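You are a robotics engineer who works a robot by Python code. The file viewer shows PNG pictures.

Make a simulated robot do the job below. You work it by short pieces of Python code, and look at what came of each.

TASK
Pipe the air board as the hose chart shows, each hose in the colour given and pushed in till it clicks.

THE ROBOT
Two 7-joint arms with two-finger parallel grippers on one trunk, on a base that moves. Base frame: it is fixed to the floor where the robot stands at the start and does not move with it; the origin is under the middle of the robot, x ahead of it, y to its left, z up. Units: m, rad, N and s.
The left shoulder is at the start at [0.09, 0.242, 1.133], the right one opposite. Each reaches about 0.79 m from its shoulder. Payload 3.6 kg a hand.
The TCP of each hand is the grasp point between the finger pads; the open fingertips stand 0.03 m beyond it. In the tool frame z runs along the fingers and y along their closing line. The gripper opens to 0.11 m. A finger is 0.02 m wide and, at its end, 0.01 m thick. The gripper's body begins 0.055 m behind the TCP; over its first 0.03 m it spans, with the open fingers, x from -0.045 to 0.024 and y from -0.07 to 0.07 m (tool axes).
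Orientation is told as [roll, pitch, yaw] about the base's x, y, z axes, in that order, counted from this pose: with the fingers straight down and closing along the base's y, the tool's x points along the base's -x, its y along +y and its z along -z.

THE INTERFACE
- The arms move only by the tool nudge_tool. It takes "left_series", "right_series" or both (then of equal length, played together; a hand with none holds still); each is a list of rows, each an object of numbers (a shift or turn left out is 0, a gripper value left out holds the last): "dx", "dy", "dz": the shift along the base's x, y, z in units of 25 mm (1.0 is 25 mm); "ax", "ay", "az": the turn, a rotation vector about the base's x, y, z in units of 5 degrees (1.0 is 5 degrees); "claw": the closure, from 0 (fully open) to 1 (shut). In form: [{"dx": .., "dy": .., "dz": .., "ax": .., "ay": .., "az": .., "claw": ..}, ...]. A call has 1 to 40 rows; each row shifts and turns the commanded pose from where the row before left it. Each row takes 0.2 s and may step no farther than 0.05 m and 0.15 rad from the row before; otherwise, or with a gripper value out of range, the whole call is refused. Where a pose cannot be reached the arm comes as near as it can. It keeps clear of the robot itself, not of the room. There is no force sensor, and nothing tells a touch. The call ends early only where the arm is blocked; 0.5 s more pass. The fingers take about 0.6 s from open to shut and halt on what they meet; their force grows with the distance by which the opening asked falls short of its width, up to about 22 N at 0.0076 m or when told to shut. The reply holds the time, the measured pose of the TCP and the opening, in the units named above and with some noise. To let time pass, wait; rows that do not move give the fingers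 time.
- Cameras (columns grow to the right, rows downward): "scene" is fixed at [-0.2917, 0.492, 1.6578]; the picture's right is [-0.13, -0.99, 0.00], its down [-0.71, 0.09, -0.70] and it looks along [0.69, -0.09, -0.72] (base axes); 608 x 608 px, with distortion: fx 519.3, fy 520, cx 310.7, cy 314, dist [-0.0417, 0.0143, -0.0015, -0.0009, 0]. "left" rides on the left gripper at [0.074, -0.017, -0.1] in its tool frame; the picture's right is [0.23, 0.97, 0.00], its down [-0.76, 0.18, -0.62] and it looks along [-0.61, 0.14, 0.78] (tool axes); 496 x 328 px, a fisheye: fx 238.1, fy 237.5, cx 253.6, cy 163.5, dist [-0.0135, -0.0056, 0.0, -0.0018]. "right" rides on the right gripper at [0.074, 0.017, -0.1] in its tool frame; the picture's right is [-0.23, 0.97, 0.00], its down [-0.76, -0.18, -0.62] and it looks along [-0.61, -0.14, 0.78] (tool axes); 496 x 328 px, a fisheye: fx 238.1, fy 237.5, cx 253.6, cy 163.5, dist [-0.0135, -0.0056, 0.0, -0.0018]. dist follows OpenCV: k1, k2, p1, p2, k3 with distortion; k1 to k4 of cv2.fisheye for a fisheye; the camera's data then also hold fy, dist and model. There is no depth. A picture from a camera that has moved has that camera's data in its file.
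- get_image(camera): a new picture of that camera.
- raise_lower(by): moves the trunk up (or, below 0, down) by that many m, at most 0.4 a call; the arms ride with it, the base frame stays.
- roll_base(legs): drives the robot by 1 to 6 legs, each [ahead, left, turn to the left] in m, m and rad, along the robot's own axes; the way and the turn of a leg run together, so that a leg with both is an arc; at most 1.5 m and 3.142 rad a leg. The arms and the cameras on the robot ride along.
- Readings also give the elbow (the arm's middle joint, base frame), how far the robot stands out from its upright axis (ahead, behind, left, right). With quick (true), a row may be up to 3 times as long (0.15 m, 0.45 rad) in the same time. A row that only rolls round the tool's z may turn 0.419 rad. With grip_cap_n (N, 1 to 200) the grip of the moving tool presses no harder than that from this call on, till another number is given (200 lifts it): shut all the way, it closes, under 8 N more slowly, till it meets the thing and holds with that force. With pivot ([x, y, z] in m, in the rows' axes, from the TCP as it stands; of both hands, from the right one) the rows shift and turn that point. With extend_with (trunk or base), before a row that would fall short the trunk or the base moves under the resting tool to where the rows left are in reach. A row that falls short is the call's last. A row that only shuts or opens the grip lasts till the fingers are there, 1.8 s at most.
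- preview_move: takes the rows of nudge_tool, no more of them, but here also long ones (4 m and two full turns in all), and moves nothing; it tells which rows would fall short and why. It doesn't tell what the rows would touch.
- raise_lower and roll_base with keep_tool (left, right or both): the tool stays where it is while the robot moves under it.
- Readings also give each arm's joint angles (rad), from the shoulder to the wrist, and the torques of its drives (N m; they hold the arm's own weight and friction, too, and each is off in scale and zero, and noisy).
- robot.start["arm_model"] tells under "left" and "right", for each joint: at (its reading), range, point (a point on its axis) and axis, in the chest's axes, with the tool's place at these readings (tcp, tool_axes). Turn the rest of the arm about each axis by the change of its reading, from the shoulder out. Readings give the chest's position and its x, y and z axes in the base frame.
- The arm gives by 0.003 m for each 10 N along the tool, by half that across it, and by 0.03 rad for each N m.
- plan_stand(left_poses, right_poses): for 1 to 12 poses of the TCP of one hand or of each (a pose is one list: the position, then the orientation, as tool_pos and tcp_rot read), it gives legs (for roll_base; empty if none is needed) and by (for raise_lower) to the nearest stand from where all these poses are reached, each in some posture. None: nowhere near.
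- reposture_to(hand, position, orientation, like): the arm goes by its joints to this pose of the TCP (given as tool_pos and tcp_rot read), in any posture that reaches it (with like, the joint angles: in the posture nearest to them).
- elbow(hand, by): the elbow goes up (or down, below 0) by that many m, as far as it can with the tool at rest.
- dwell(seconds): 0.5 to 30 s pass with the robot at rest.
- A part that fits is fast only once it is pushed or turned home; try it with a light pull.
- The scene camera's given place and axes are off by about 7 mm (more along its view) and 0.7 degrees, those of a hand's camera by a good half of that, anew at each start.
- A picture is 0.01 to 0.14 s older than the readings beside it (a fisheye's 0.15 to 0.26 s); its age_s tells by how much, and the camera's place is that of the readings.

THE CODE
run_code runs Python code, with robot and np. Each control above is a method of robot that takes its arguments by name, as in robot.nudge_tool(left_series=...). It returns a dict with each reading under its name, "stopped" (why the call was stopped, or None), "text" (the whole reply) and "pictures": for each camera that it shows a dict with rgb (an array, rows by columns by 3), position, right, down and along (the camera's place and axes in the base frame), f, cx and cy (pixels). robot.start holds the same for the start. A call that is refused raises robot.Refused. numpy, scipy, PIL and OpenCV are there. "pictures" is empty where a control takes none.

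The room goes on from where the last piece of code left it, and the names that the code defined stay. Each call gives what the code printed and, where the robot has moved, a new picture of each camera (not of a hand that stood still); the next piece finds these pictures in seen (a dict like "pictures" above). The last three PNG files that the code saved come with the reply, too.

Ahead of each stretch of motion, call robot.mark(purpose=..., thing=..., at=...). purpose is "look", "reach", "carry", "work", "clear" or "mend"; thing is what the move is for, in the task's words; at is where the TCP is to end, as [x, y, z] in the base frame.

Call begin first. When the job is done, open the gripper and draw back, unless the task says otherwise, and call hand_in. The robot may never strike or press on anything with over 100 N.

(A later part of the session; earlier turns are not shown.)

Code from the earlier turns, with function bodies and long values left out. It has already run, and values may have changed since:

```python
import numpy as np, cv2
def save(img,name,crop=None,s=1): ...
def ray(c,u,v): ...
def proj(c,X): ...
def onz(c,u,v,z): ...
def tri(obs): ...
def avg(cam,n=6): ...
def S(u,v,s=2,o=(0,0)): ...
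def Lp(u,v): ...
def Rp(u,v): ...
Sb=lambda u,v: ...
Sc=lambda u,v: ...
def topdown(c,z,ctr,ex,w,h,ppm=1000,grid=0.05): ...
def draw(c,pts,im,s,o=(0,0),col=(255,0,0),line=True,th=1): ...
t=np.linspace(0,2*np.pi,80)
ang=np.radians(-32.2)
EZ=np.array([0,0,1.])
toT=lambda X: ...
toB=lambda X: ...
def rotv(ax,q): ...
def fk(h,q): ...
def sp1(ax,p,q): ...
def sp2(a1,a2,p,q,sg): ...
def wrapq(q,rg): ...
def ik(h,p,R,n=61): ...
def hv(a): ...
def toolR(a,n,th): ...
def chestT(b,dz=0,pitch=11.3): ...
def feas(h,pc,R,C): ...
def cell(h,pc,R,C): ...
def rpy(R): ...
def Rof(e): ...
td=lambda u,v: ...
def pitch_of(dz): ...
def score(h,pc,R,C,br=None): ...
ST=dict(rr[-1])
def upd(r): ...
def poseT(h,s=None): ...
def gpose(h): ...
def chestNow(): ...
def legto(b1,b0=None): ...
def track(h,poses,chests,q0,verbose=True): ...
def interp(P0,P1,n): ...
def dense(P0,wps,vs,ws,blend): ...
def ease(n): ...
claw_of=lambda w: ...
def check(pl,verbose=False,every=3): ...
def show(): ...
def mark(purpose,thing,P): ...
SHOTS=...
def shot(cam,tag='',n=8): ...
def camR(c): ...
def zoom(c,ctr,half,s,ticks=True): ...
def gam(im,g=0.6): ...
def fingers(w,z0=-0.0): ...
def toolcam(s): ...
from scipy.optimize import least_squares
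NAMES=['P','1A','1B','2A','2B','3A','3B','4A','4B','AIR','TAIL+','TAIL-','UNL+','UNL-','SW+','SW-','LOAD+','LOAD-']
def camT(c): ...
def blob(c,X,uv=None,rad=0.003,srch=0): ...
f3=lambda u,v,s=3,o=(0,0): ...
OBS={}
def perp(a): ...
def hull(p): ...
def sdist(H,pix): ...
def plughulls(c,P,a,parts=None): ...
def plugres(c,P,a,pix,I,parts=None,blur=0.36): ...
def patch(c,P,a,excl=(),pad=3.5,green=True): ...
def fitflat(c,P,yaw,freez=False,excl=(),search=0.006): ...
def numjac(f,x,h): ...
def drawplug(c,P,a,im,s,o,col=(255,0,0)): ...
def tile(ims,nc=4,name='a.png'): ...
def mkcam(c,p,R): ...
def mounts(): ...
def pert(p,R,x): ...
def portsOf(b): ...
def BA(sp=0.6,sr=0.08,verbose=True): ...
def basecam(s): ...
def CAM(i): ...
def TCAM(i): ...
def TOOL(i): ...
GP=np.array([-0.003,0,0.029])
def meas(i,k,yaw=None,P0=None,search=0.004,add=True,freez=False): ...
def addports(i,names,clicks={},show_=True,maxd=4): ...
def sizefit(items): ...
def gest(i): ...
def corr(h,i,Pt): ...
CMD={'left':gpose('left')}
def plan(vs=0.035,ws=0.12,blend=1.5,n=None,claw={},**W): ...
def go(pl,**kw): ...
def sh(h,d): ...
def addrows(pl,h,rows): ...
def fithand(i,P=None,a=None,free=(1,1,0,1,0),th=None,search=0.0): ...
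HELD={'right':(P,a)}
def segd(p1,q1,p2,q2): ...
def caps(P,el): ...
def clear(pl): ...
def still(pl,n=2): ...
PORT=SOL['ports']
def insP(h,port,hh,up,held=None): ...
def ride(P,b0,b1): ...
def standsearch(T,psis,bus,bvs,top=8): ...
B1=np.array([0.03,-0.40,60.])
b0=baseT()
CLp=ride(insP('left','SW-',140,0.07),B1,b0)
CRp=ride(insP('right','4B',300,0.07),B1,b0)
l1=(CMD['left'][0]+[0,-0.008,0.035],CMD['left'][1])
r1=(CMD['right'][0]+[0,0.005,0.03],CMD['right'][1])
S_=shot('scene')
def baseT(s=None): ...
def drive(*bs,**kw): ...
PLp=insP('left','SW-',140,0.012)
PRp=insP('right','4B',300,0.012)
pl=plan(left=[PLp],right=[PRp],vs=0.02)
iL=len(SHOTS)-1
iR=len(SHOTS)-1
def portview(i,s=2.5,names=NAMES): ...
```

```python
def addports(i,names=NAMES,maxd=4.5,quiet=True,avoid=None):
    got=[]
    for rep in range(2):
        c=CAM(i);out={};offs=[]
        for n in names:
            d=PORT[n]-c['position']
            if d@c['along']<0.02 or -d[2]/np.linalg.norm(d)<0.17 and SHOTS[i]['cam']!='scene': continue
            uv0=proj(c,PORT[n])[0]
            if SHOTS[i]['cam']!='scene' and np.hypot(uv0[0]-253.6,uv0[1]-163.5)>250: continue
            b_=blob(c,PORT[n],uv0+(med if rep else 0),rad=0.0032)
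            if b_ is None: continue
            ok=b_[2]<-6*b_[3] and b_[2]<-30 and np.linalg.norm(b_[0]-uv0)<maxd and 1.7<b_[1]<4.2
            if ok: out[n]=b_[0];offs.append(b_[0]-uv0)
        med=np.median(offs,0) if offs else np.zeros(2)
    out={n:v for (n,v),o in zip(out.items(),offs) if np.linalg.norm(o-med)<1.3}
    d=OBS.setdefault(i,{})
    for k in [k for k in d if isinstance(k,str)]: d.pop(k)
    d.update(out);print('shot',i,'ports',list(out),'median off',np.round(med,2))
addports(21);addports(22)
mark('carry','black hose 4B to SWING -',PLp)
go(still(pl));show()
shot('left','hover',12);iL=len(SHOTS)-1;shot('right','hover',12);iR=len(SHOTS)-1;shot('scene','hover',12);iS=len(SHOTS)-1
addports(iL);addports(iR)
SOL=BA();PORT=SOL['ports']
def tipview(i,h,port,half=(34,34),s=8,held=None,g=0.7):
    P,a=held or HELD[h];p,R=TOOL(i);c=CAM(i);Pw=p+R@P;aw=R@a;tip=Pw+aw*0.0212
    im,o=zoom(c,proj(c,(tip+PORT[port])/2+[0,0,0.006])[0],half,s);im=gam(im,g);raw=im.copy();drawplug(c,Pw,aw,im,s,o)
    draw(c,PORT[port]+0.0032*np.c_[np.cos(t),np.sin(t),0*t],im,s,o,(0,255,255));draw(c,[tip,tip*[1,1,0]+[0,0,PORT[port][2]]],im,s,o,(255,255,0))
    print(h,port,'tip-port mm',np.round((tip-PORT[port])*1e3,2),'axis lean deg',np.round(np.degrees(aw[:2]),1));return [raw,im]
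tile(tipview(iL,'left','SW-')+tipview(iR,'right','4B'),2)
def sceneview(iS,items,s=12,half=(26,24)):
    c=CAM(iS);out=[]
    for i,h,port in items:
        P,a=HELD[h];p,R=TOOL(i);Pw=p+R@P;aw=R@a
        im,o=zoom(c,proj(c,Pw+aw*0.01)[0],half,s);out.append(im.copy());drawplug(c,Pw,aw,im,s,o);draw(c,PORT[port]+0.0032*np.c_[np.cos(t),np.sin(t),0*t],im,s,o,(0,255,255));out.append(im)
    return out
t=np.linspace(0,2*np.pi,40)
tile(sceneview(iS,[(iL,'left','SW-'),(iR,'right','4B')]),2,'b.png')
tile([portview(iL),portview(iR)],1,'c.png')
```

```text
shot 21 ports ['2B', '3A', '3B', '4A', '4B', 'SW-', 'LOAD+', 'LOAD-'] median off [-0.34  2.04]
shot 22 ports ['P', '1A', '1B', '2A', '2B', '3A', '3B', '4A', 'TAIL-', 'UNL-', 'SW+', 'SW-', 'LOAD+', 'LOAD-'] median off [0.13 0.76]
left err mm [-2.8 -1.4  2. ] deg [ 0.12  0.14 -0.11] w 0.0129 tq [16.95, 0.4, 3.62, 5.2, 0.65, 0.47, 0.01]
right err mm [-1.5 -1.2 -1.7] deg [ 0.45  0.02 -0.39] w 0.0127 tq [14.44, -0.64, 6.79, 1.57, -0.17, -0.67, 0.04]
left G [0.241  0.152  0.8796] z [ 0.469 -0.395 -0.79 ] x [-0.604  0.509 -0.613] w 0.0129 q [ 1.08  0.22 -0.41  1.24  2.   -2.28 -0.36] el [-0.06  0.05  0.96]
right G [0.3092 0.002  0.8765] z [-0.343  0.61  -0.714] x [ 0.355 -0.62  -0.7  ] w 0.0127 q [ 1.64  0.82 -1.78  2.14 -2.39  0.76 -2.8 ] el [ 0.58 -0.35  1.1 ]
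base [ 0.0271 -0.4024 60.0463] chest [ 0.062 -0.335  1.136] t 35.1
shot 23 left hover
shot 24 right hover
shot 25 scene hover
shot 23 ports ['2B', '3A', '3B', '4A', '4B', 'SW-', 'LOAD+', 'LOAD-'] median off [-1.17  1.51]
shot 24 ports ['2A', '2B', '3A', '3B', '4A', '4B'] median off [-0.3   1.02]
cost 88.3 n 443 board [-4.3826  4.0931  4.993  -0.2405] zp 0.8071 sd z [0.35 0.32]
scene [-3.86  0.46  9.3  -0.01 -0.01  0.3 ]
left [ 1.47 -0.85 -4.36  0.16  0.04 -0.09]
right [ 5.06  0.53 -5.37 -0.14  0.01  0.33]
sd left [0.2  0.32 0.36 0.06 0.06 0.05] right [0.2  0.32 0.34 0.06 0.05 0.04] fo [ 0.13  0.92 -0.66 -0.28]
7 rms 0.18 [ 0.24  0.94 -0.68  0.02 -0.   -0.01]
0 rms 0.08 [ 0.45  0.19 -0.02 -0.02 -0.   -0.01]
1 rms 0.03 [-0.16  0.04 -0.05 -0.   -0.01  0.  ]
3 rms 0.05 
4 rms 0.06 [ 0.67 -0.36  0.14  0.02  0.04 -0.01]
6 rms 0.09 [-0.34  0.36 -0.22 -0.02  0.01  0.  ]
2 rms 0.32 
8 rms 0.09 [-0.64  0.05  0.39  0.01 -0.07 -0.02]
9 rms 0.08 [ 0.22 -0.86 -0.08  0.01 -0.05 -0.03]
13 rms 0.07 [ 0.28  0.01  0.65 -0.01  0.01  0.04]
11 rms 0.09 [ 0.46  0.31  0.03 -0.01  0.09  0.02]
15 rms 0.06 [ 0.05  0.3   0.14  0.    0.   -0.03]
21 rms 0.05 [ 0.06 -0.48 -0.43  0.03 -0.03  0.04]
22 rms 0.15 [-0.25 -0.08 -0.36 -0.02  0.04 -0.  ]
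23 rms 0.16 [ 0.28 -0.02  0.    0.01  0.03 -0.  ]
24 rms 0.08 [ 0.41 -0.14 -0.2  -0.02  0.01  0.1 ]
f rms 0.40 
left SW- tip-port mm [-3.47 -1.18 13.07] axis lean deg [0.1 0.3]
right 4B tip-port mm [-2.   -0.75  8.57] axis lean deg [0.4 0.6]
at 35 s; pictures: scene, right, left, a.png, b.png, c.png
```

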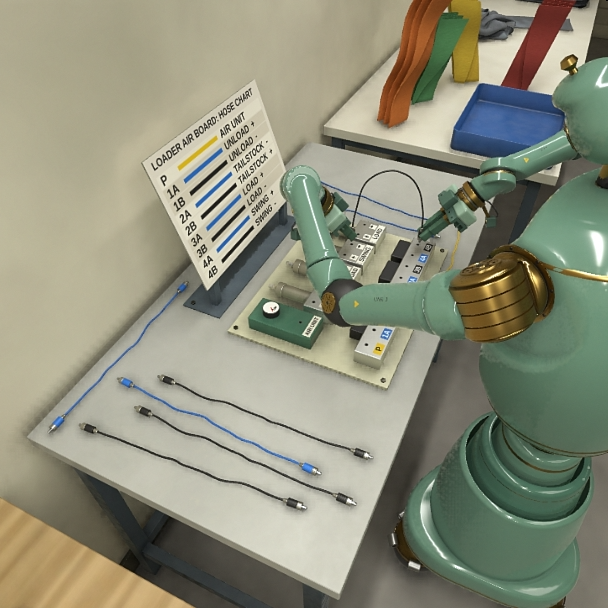

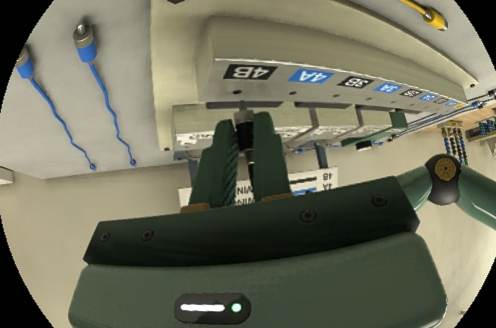

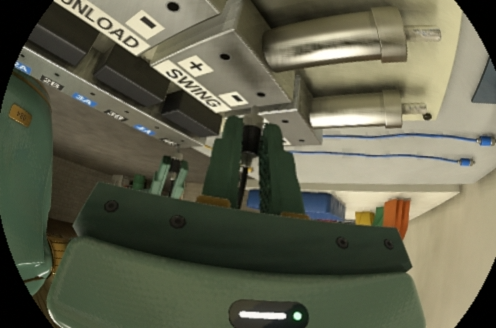

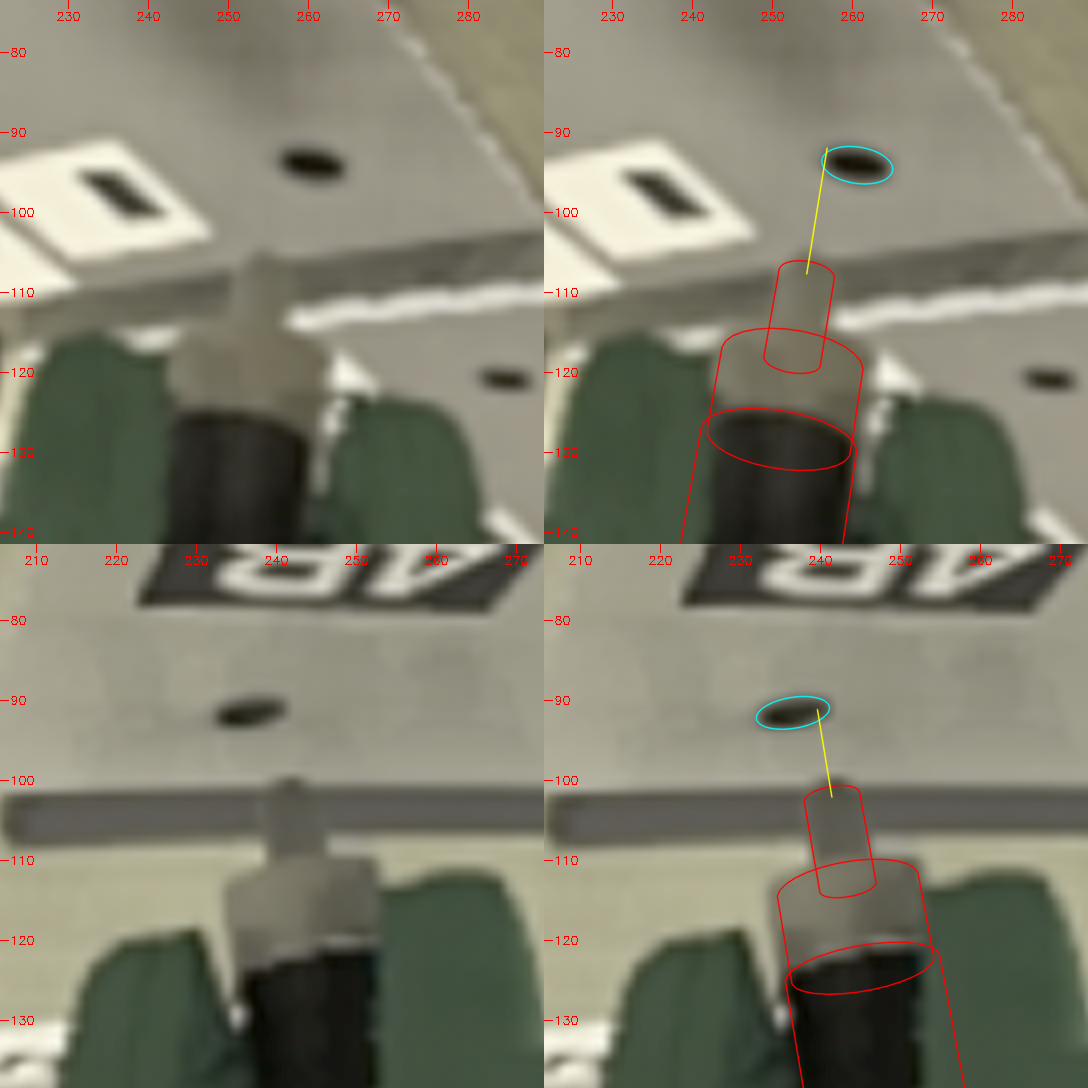

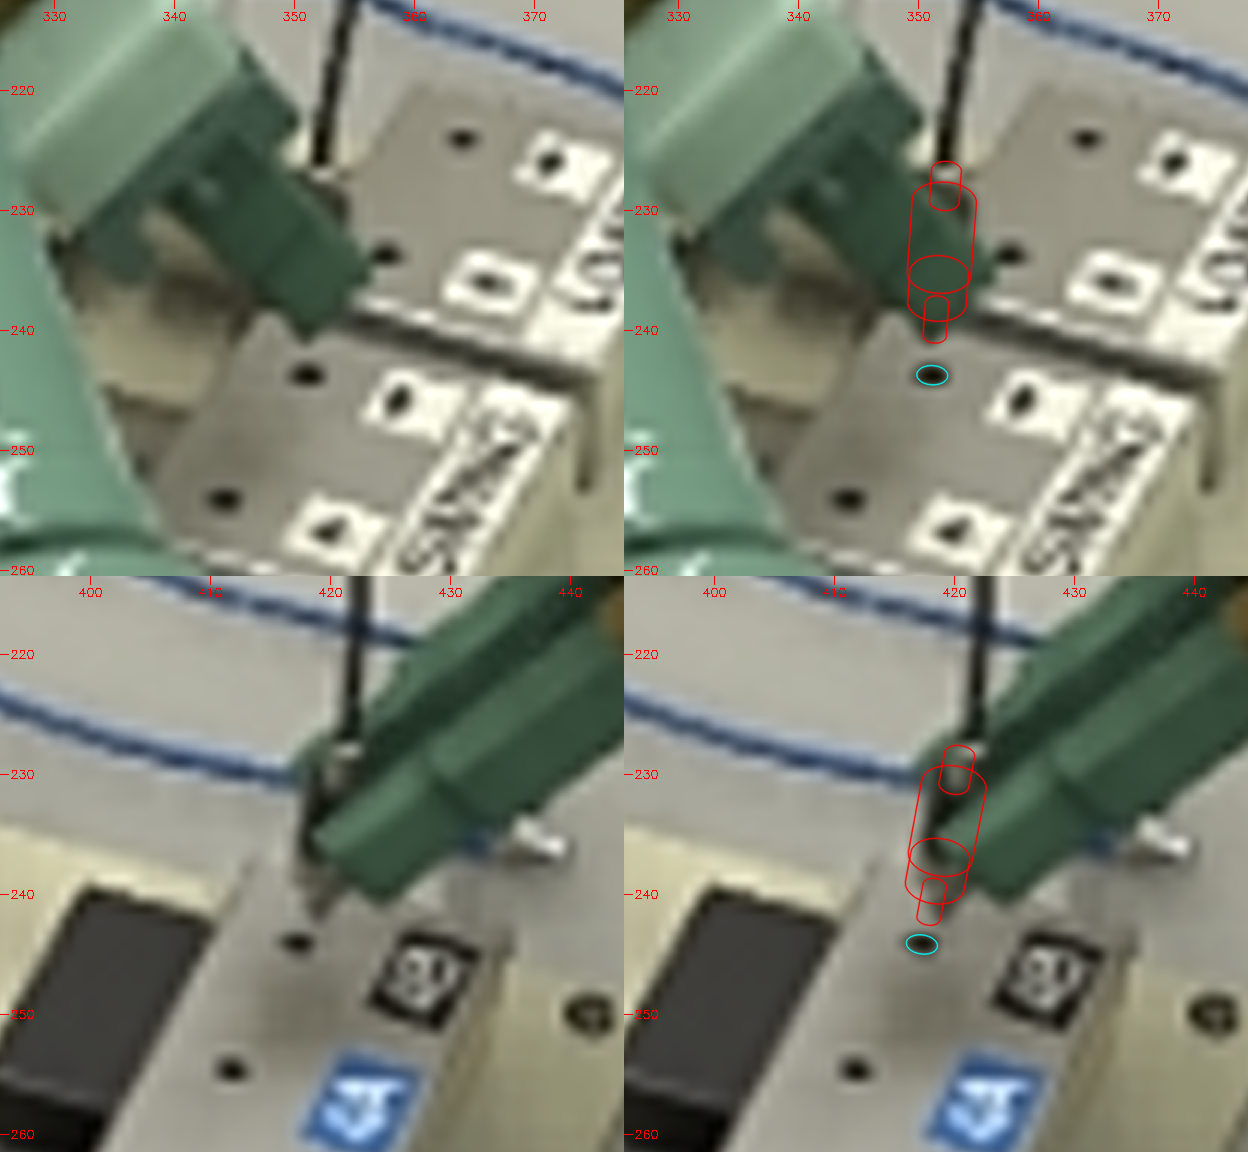

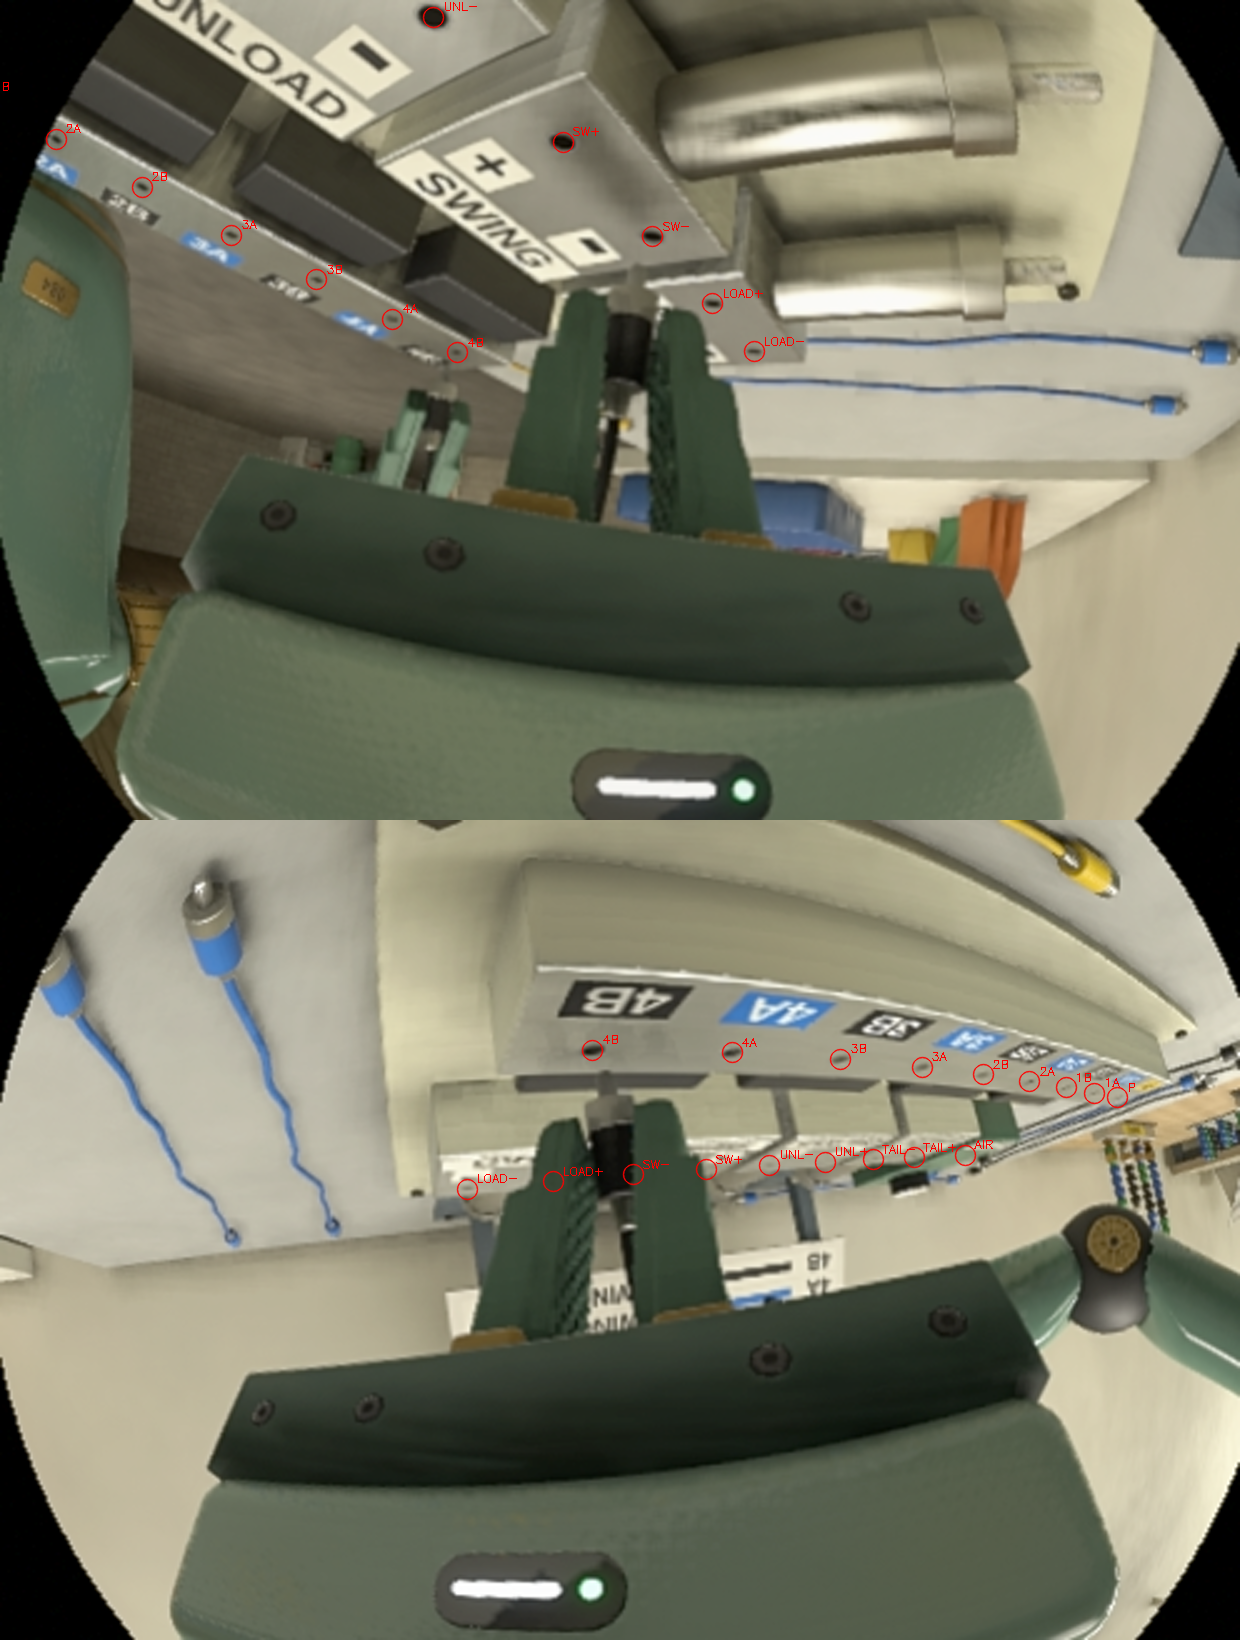

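```python
for k in[('k2',1),('k3',1),('k4',1),('b',1)]: meas(10,k,search=0.002)
addports(10)
for k in[('b',0),('k3',0),('k4',0),('bb',1),('bb',0)]: meas(17,k,search=0.002)
SOL=BA();PORT=SOL['ports']
def heldfrom(i,P0=None,free=(1,1,0,0,0)):
    """plug still flat on the table in shot i"""
    p,R=TOOL(i);n=R.T@EZ;a=np.cross(n,[0,1.,0]);a*=np.sign(a[2])/np.linalg.norm(a)
    P=(GP if P0 is None else P0).copy();P=P+n*(SOL['zp']-(p+R@P)[2])
    P,a,im=fithand(i,P,a,free)
    print('   corner height mm %.2f'%(1e3*((p+R@[-0.01,0,0.03])[2]-(SOL['zp']-0.0065))),'tip y %.2f'%(1e3*(P+a*0.0212)[1]));return P,a,im
for h,i in(('right',10),('left',17)):
    P,a,im=heldfrom(i,HELD[h][0]);HELD[h]=(P,a)
tile(tipview(23,'left','SW-')+tipview(24,'right','4B'),2)
tile(sceneview(25,[(23,'left','SW-'),(24,'right','4B')]),2,'b.png')
# bias of the free fit on a plug that is known to lie flat
for i,k,th in[(15,None,38),(9,None,44)]:
    p,R=TOOL(i);Pw=np.array([-0.2161,0.3826,SOL['zp']]) if i==15 else SOL['pl'][('k1',1)]
    P,a,_=fithand(i,R.T@(Pw-p),None,(1,1,0,1,0));fithand(i,P,a,(1,1,1,1,1))
```

```text
10 ('k2', 1) [-0.2643 -0.0705  0.8071] yaw 271.3 rms 14.5 moved [ 0.2 -0.2  0. ]
10 ('k3', 1) [-0.3564 -0.0743  0.8071] yaw 268.2 rms 17.8 moved [0.3 0.  0. ]
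10 ('k4', 1) [-0.3987 -0.002   0.8071] yaw 272.6 rms 16.6 moved [ 0.3 -0.4  0. ]
10 ('b', 1) [-0.3302  0.0014  0.8071] yaw 267.2 rms 15.9 moved [-0.9 -0.5  0. ]
shot 10 ports ['P', '1A', '1B'] median off [-0.05 -0.55]
17 ('b', 0) [-0.3133  0.4188  0.8071] yaw 88.8 rms 12.7 moved [ 1.  -0.3  0. ]
17 ('k3', 0) [-0.3541  0.343   0.8071] yaw 89.9 rms 12.7 moved [ 0.9 -0.1  0. ]
17 ('k4', 0) [-0.4283  0.4139  0.8071] yaw 95.5 rms 12.0 moved [ 1.6 -0.5  0. ]
17 ('bb', 1) [-0.0303  0.4751  0.8071] yaw 0.5 rms 9.1 moved [0.4 0.2 0. ]
17 ('bb', 0) [-0.4458  0.4755  0.8071] yaw 181.4 rms 19.0 moved [ 2.7 -1.1  0. ]
cost 95.3 n 479 board [-4.4074  4.0383  5.0336 -0.2429] zp 0.8070 sd z [0.33 0.3 ]
scene [-3.92  0.52  9.19 -0.01 -0.01  0.3 ]
left [ 1.5  -0.79 -4.39  0.18  0.02 -0.08]
right [ 5.07  0.6  -5.4  -0.13  0.01  0.33]
sd left [0.2  0.3  0.35 0.06 0.06 0.05] right [0.19 0.3  0.32 0.06 0.04 0.04] fo [ 0.12  0.92 -0.68 -0.28]
7 rms 0.18 [ 0.25  0.9  -0.69  0.02 -0.   -0.01]
0 rms 0.09 [ 0.42  0.17  0.   -0.03  0.   -0.01]
1 rms 0.03 [-0.18  0.04 -0.05 -0.01 -0.01 -0.  ]
3 rms 0.05 
4 rms 0.07 [ 0.71 -0.38  0.19  0.02  0.05 -0.01]
6 rms 0.10 [-0.3   0.32 -0.17 -0.02  0.02  0.  ]
2 rms 0.32 
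8 rms 0.08 [-0.7   0.02  0.49  0.   -0.07 -0.01]
9 rms 0.08 [ 0.19 -0.91 -0.    0.01 -0.06 -0.02]
13 rms 0.06 [ 0.32 -0.01  0.7  -0.01  0.02  0.04]
11 rms 0.21 [ 0.42  0.23  0.05 -0.02  0.09  0.02]
15 rms 0.05 [ 0.11  0.28  0.18 -0.    0.01 -0.04]
21 rms 0.05 [ 0.01 -0.47 -0.37  0.02 -0.02  0.03]
22 rms 0.15 [-0.2  -0.09 -0.38 -0.03  0.04 -0.  ]
23 rms 0.16 [ 0.22 -0.02  0.06 -0.    0.04 -0.01]
24 rms 0.08 [ 0.46 -0.16 -0.21 -0.02  0.01  0.1 ]
10 rms 0.13 [-0.04  0.39 -0.13  0.02  0.01 -0.03]
17 rms 0.11 [-0.28 -0.08 -0.37  0.04 -0.07  0.03]
f rms 0.40 
shot 10 in hand P [-1.13  0.18 27.85] theta 43.8 side 0.0 rms 15.0
   corner height mm -1.39 tip y 0.18
shot 17 in hand P [-2.33 -0.05 28.98] theta 37.9 side 0.0 rms 9.2
   corner height mm -0.18 tip y -0.05
left SW- tip-port mm [-3.88 -0.96 13.36] axis lean deg [-0.  0.]
right 4B tip-port mm [-1.29 -2.67  9.3 ] axis lean deg [-0.2  0.5]
shot 15 in hand P [-3.15  0.22 27.67] theta 38.0 side 0.3 rms 8.8
shot 15 in hand P [-4.66  0.59 30.81] theta 44.3 side -0.5 rms 8.1
shot 9 in hand P [-2.49  2.9  27.65] theta 44.0 side 0.1 rms 14.7
shot 9 in hand P [-3.1   2.7  29.13] theta 48.3 side 0.7 rms 14.3
at 35 s; pictures: a.png, b.png
```

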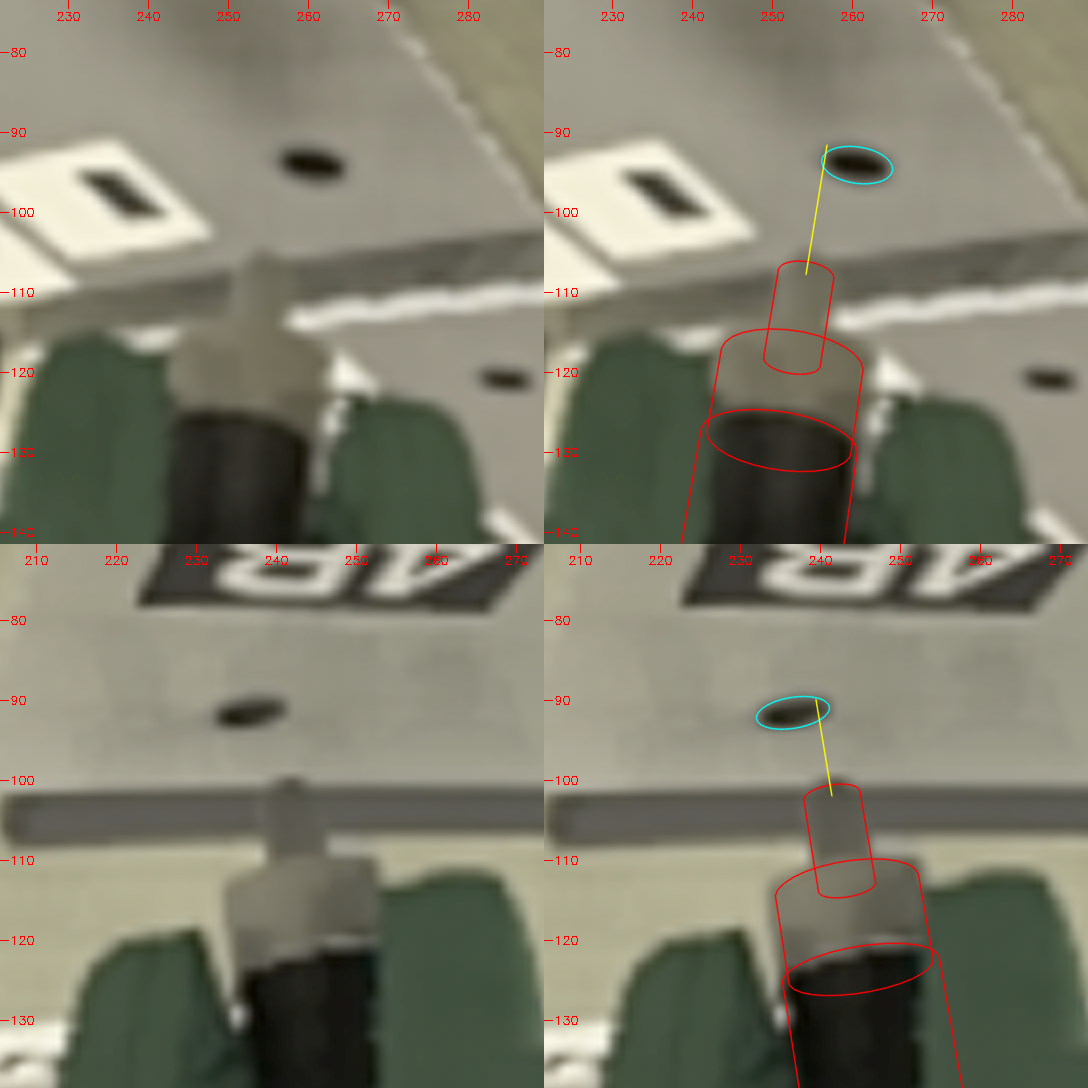

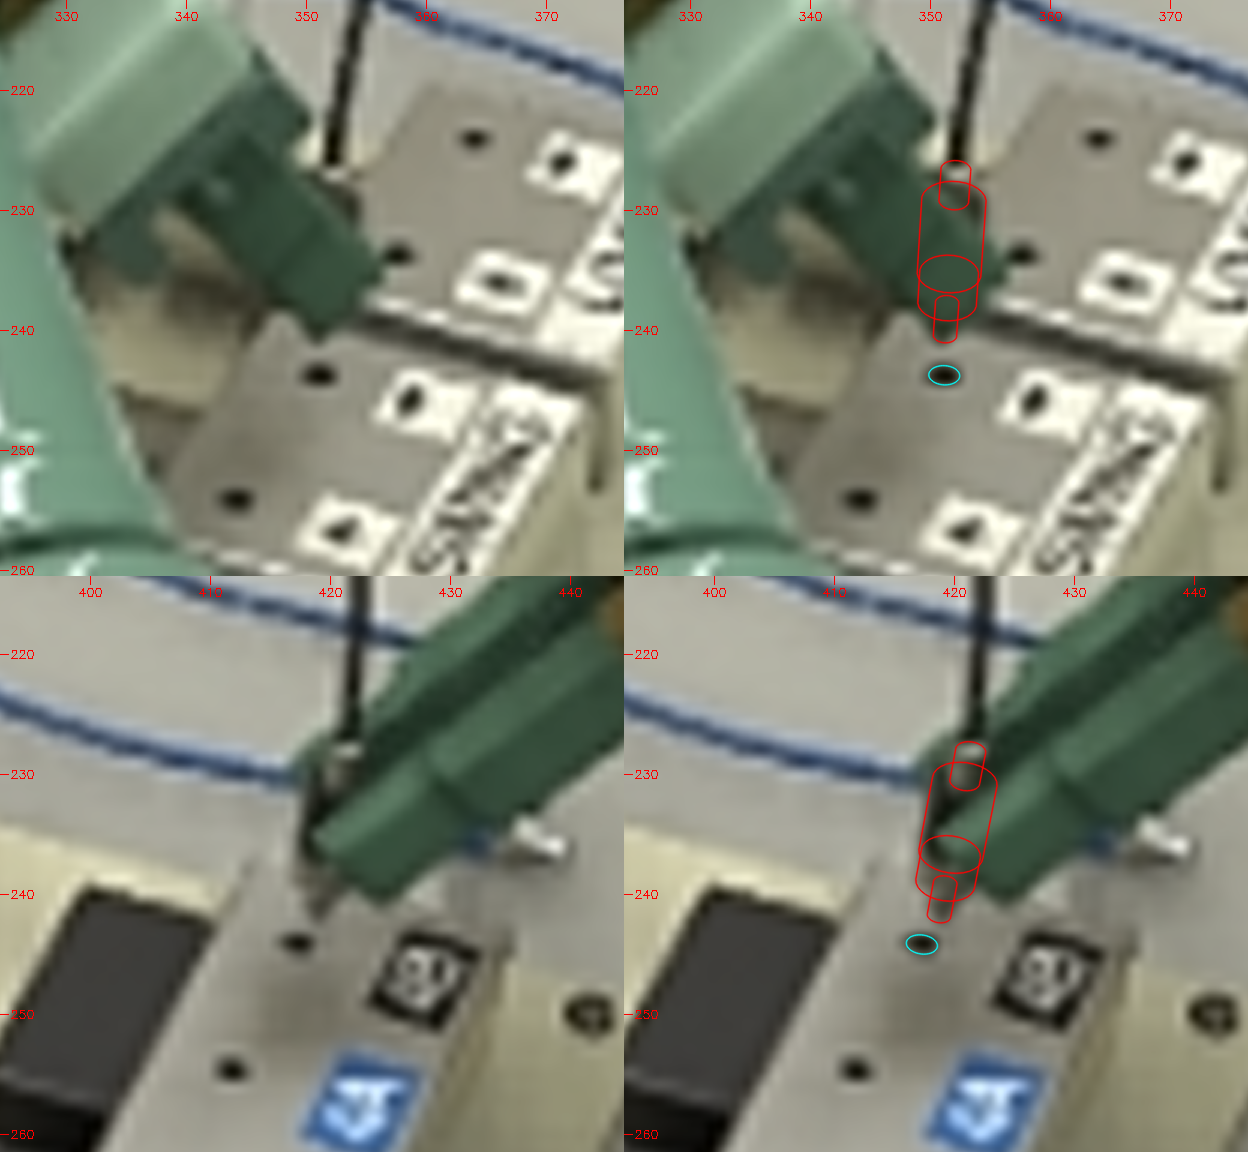

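```python
def tipoff(i,h,port):
    P,a=HELD[h];p,R=TOOL(i);return p+R@(P+a*0.0212)-PORT[port]
def look(tag,n=12,scene=True):
    shot('left',tag,n);iL=len(SHOTS)-1;shot('right',tag,n);iR=len(SHOTS)-1
    if scene: shot('scene',tag,n)
    return iL,iR,len(SHOTS)-1
def locate(i,sp=0.7,sr=0.09):
    """pose of one picture from its ports and plugs, with the calibration held"""
    s=SHOTS[i];d=OBS.get(i,{});X={**PORT,**SOL['pl']};d={k:v for k,v in d.items() if k in X};p,R=basecam(s)
    if not d: SOL['nz'][i]=np.zeros(6);return
    w=np.array([0.15 if isinstance(k,str) else 0.25 for k in d])[:,None]
    def res(x):
        c=mkcam(s['c'],*pert(*pert(p,R,x),SOL['cal'][s['cam']]));return np.r_[((proj(c,[X[k] for k in d])-np.array(list(d.values())))/w).ravel(),x/np.repeat([sp,sr],3)]
    o=least_squares(res,np.zeros(6),loss='soft_l1',f_scale=2);SOL['nz'][i]=o.x
    print('  located',i,o.x.round(2),'rms px %.2f'%np.sqrt(np.mean((o.fun[:-6].reshape(-1,2)*w)**2)))
dl=np.array([0,0,0.003])-tipoff(23,'left','SW-');dr=np.array([0,0,0.003])-tipoff(24,'right','4B')
pl=plan(left=[sh('left',dl)],right=[sh('right',dr)],n=3)
go(still(pl))
iL,iR,iS=look('near')
for i in(iL,iR): addports(i);locate(i)
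tile(tipview(iL,'left','SW-')+tipview(iR,'right','4B'),2)
tile(sceneview(iS,[(iL,'left','SW-'),(iR,'right','4B')]),2,'b.png')
```

```text
left err mm [-2.4 -1.7  2.6] deg [ 0.12  0.14 -0.11] w 0.0129 tq [17.29, -0.37, 3.55, 5.32, 0.61, 0.47, 0.01]
right err mm [-2.3 -1.7 -1.1] deg [ 0.41  0.09 -0.43] w 0.0127 tq [14.01, -0.54, 7.15, 1.62, -0.18, -0.58, -0.01]
shot 26 left near
shot 27 right near
shot 28 scene near
shot 26 ports ['2B', '3A', '4B', 'UNL-', 'SW+', 'LOAD-'] median off [-0.13  0.14]
  located 26 [ 0.07 -0.09  0.36  0.04 -0.04 -0.  ] rms px 0.10
shot 27 ports ['2A', '2B', '3A', '3B', '4A', '4B'] median off [-0.58 -0.98]
  located 27 [ 0.3   0.56  0.41 -0.04  0.08  0.05] rms px 0.22
left SW- tip-port mm [ 1.11 -0.11  3.17] axis lean deg [-0.1  0. ]
right 4B tip-port mm [-0.5  -0.28  4.58] axis lean deg [-0.2  0.5]
at 36 s; pictures: scene, right, left, a.png, b.png
```

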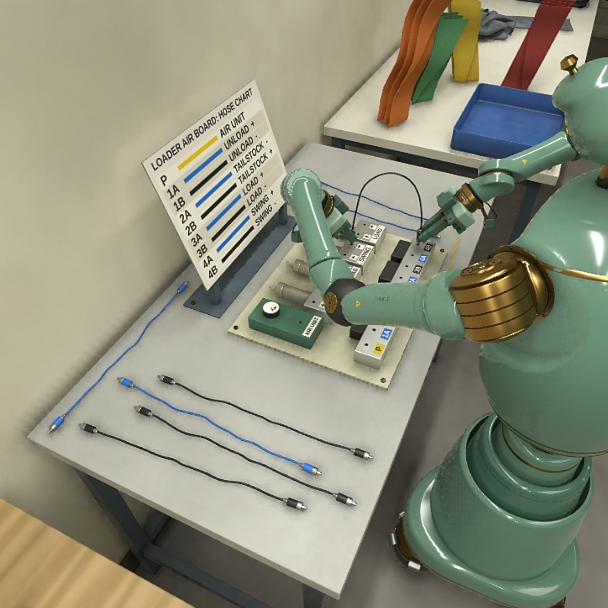

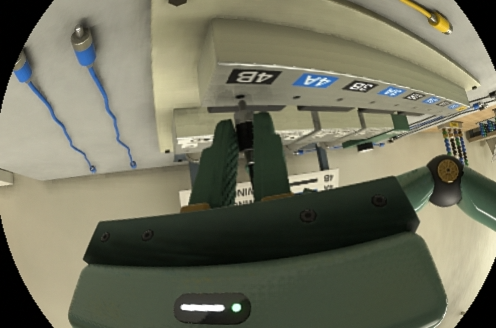

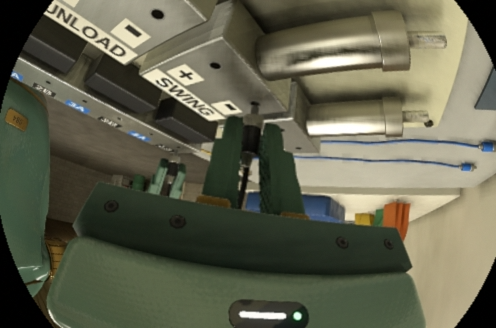

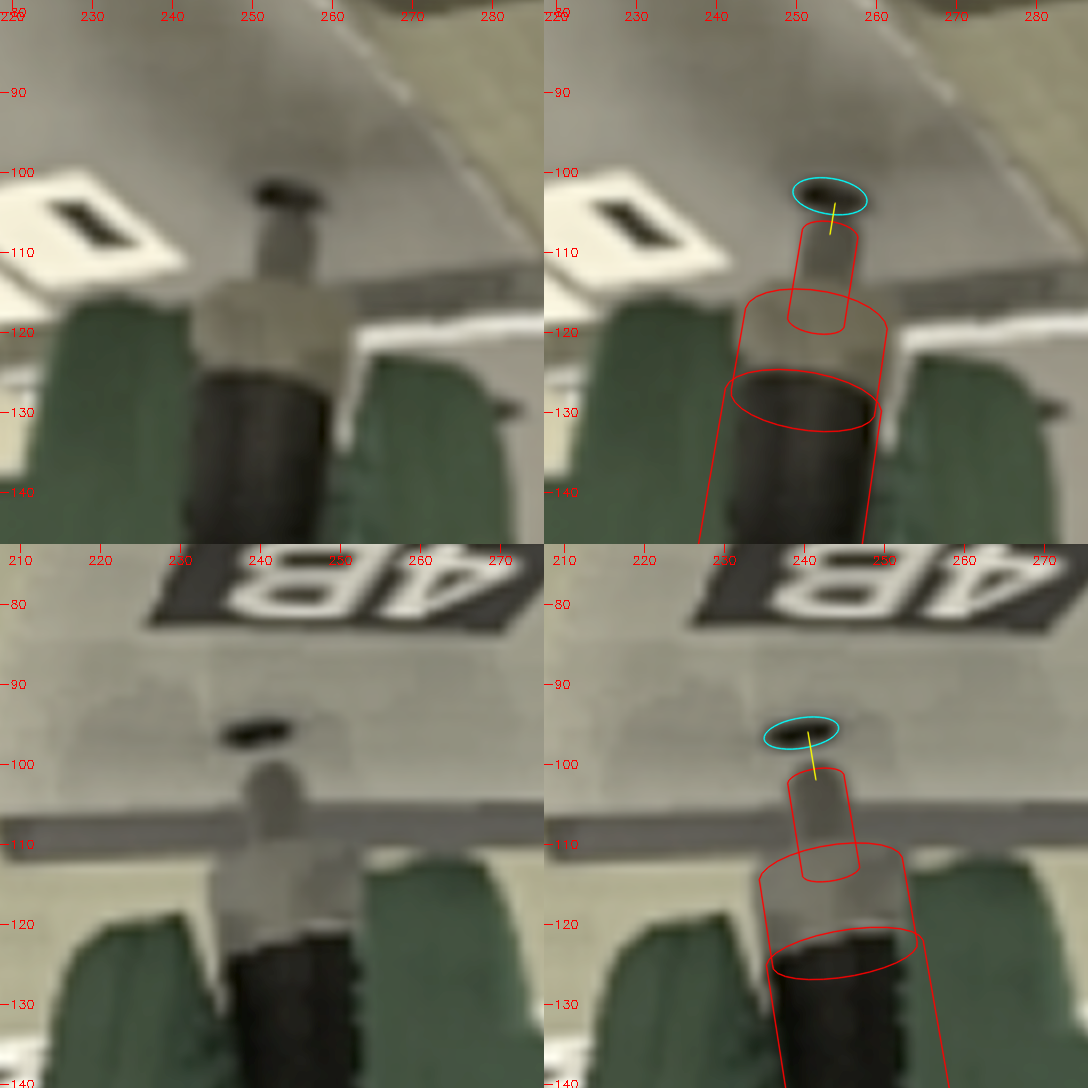

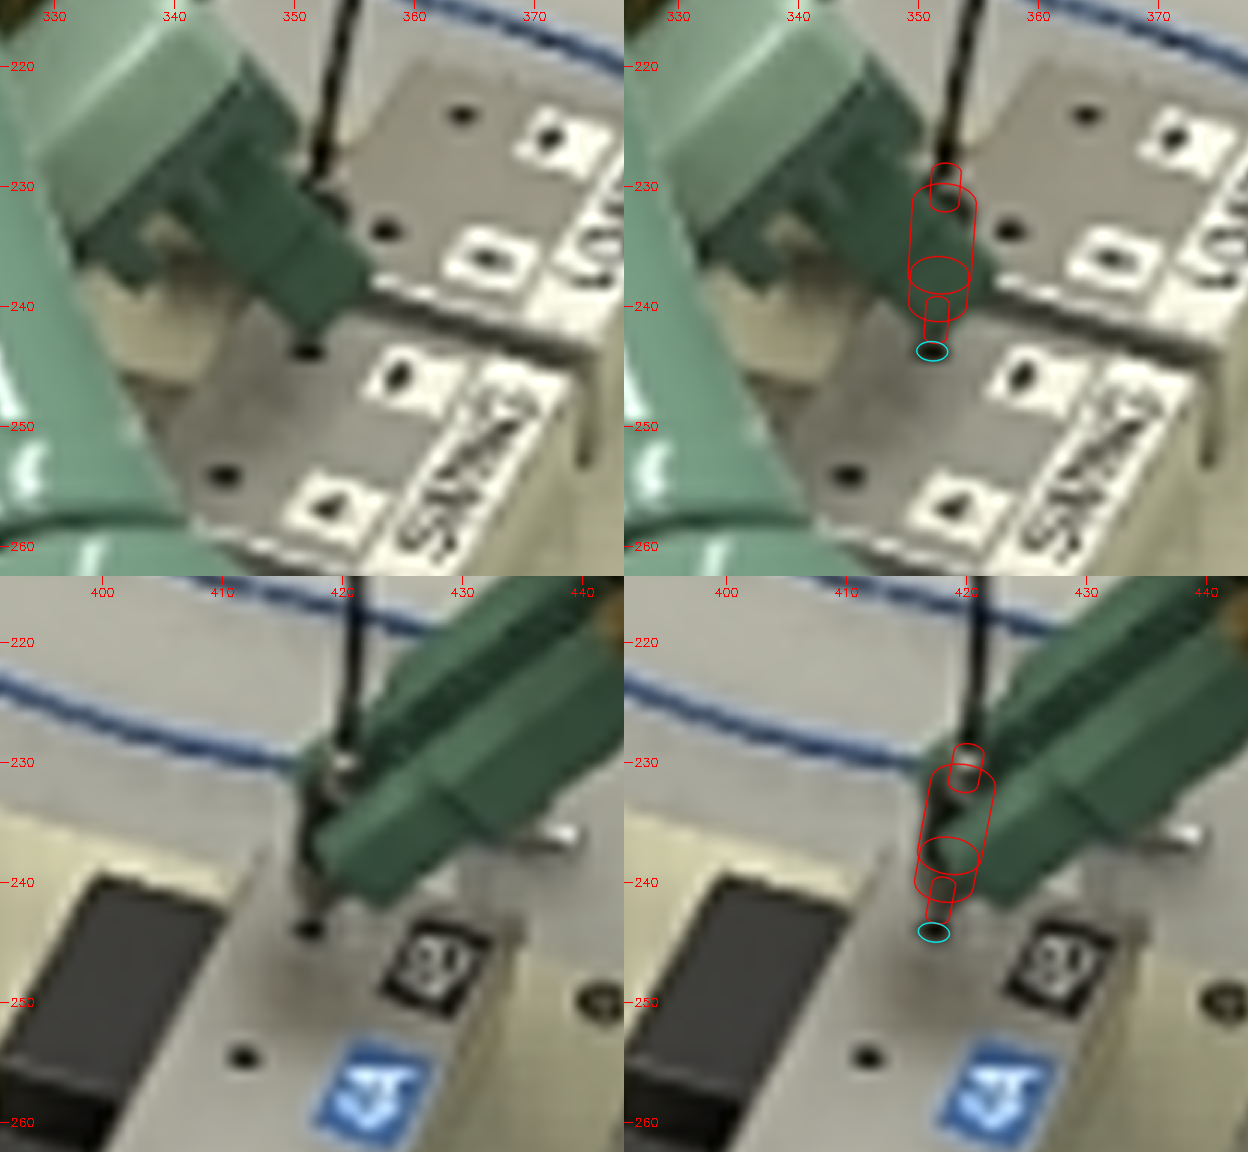

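```python
ol=tipoff(iL,'left','SW-');orr=tipoff(iR,'right','4B')
def downpath(h,o,depth):
    return [sh(h,[-o[0],-o[1],-0.001]),sh(h,[-o[0],-o[1],-o[2]-depth])]
mark('work','black hose 4B to SWING -',sh('left',[0,0,-0.012]))
pl=plan(left=downpath('left',ol,0.0084),right=downpath('right',orr,0.0084),vs=0.003,blend=0)
print(len(pl[0]['left_series']))
go(still(pl))
iL,iR,iS=look('in')
for i in(iL,iR): addports(i);locate(i)
tile(tipview(iL,'left','SW-',half=(34,40))+tipview(iR,'right','4B',half=(34,40)),2)
tile(sceneview(iS,[(iL,'left','SW-'),(iR,'right','4B')]),2,'b.png')
```

```text
6
left err mm [-2.8 -2.6  7.2] deg [-0.17 -0.14 -0.31] w 0.0129 tq [13.14, 0.21, 1.39, 3.27, -0.59, -0.19, 0.02]
right err mm [-1.  -2.   4.3] deg [ 0.99  0.24 -0.19] w 0.0127 tq [11.05, 0.15, 3.54, 1.55, 0.29, 0.34, 0.05]
shot 29 left in
shot 30 right in
shot 31 scene in
shot 29 ports ['2B', '3A', '3B', '4B', 'UNL-', 'SW+', 'LOAD-'] median off [-1.22  0.39]
  located 29 [ 0.95  0.06 -0.17 -0.    0.09  0.13] rms px 0.21
shot 30 ports ['2B', '3A', '3B', '4A'] median off [-0.63  0.02]
  located 30 [ 0.72 -0.07  0.17  0.    0.01 -0.  ] rms px 0.05
left SW- tip-port mm [ 0.06 -0.5  -3.39] axis lean deg [ 0.3 -0.1]
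right 4B tip-port mm [-0.12  0.53 -3.51] axis lean deg [-0.3  1.1]
at 38 s; pictures: scene, right, left, a.png, b.png
```

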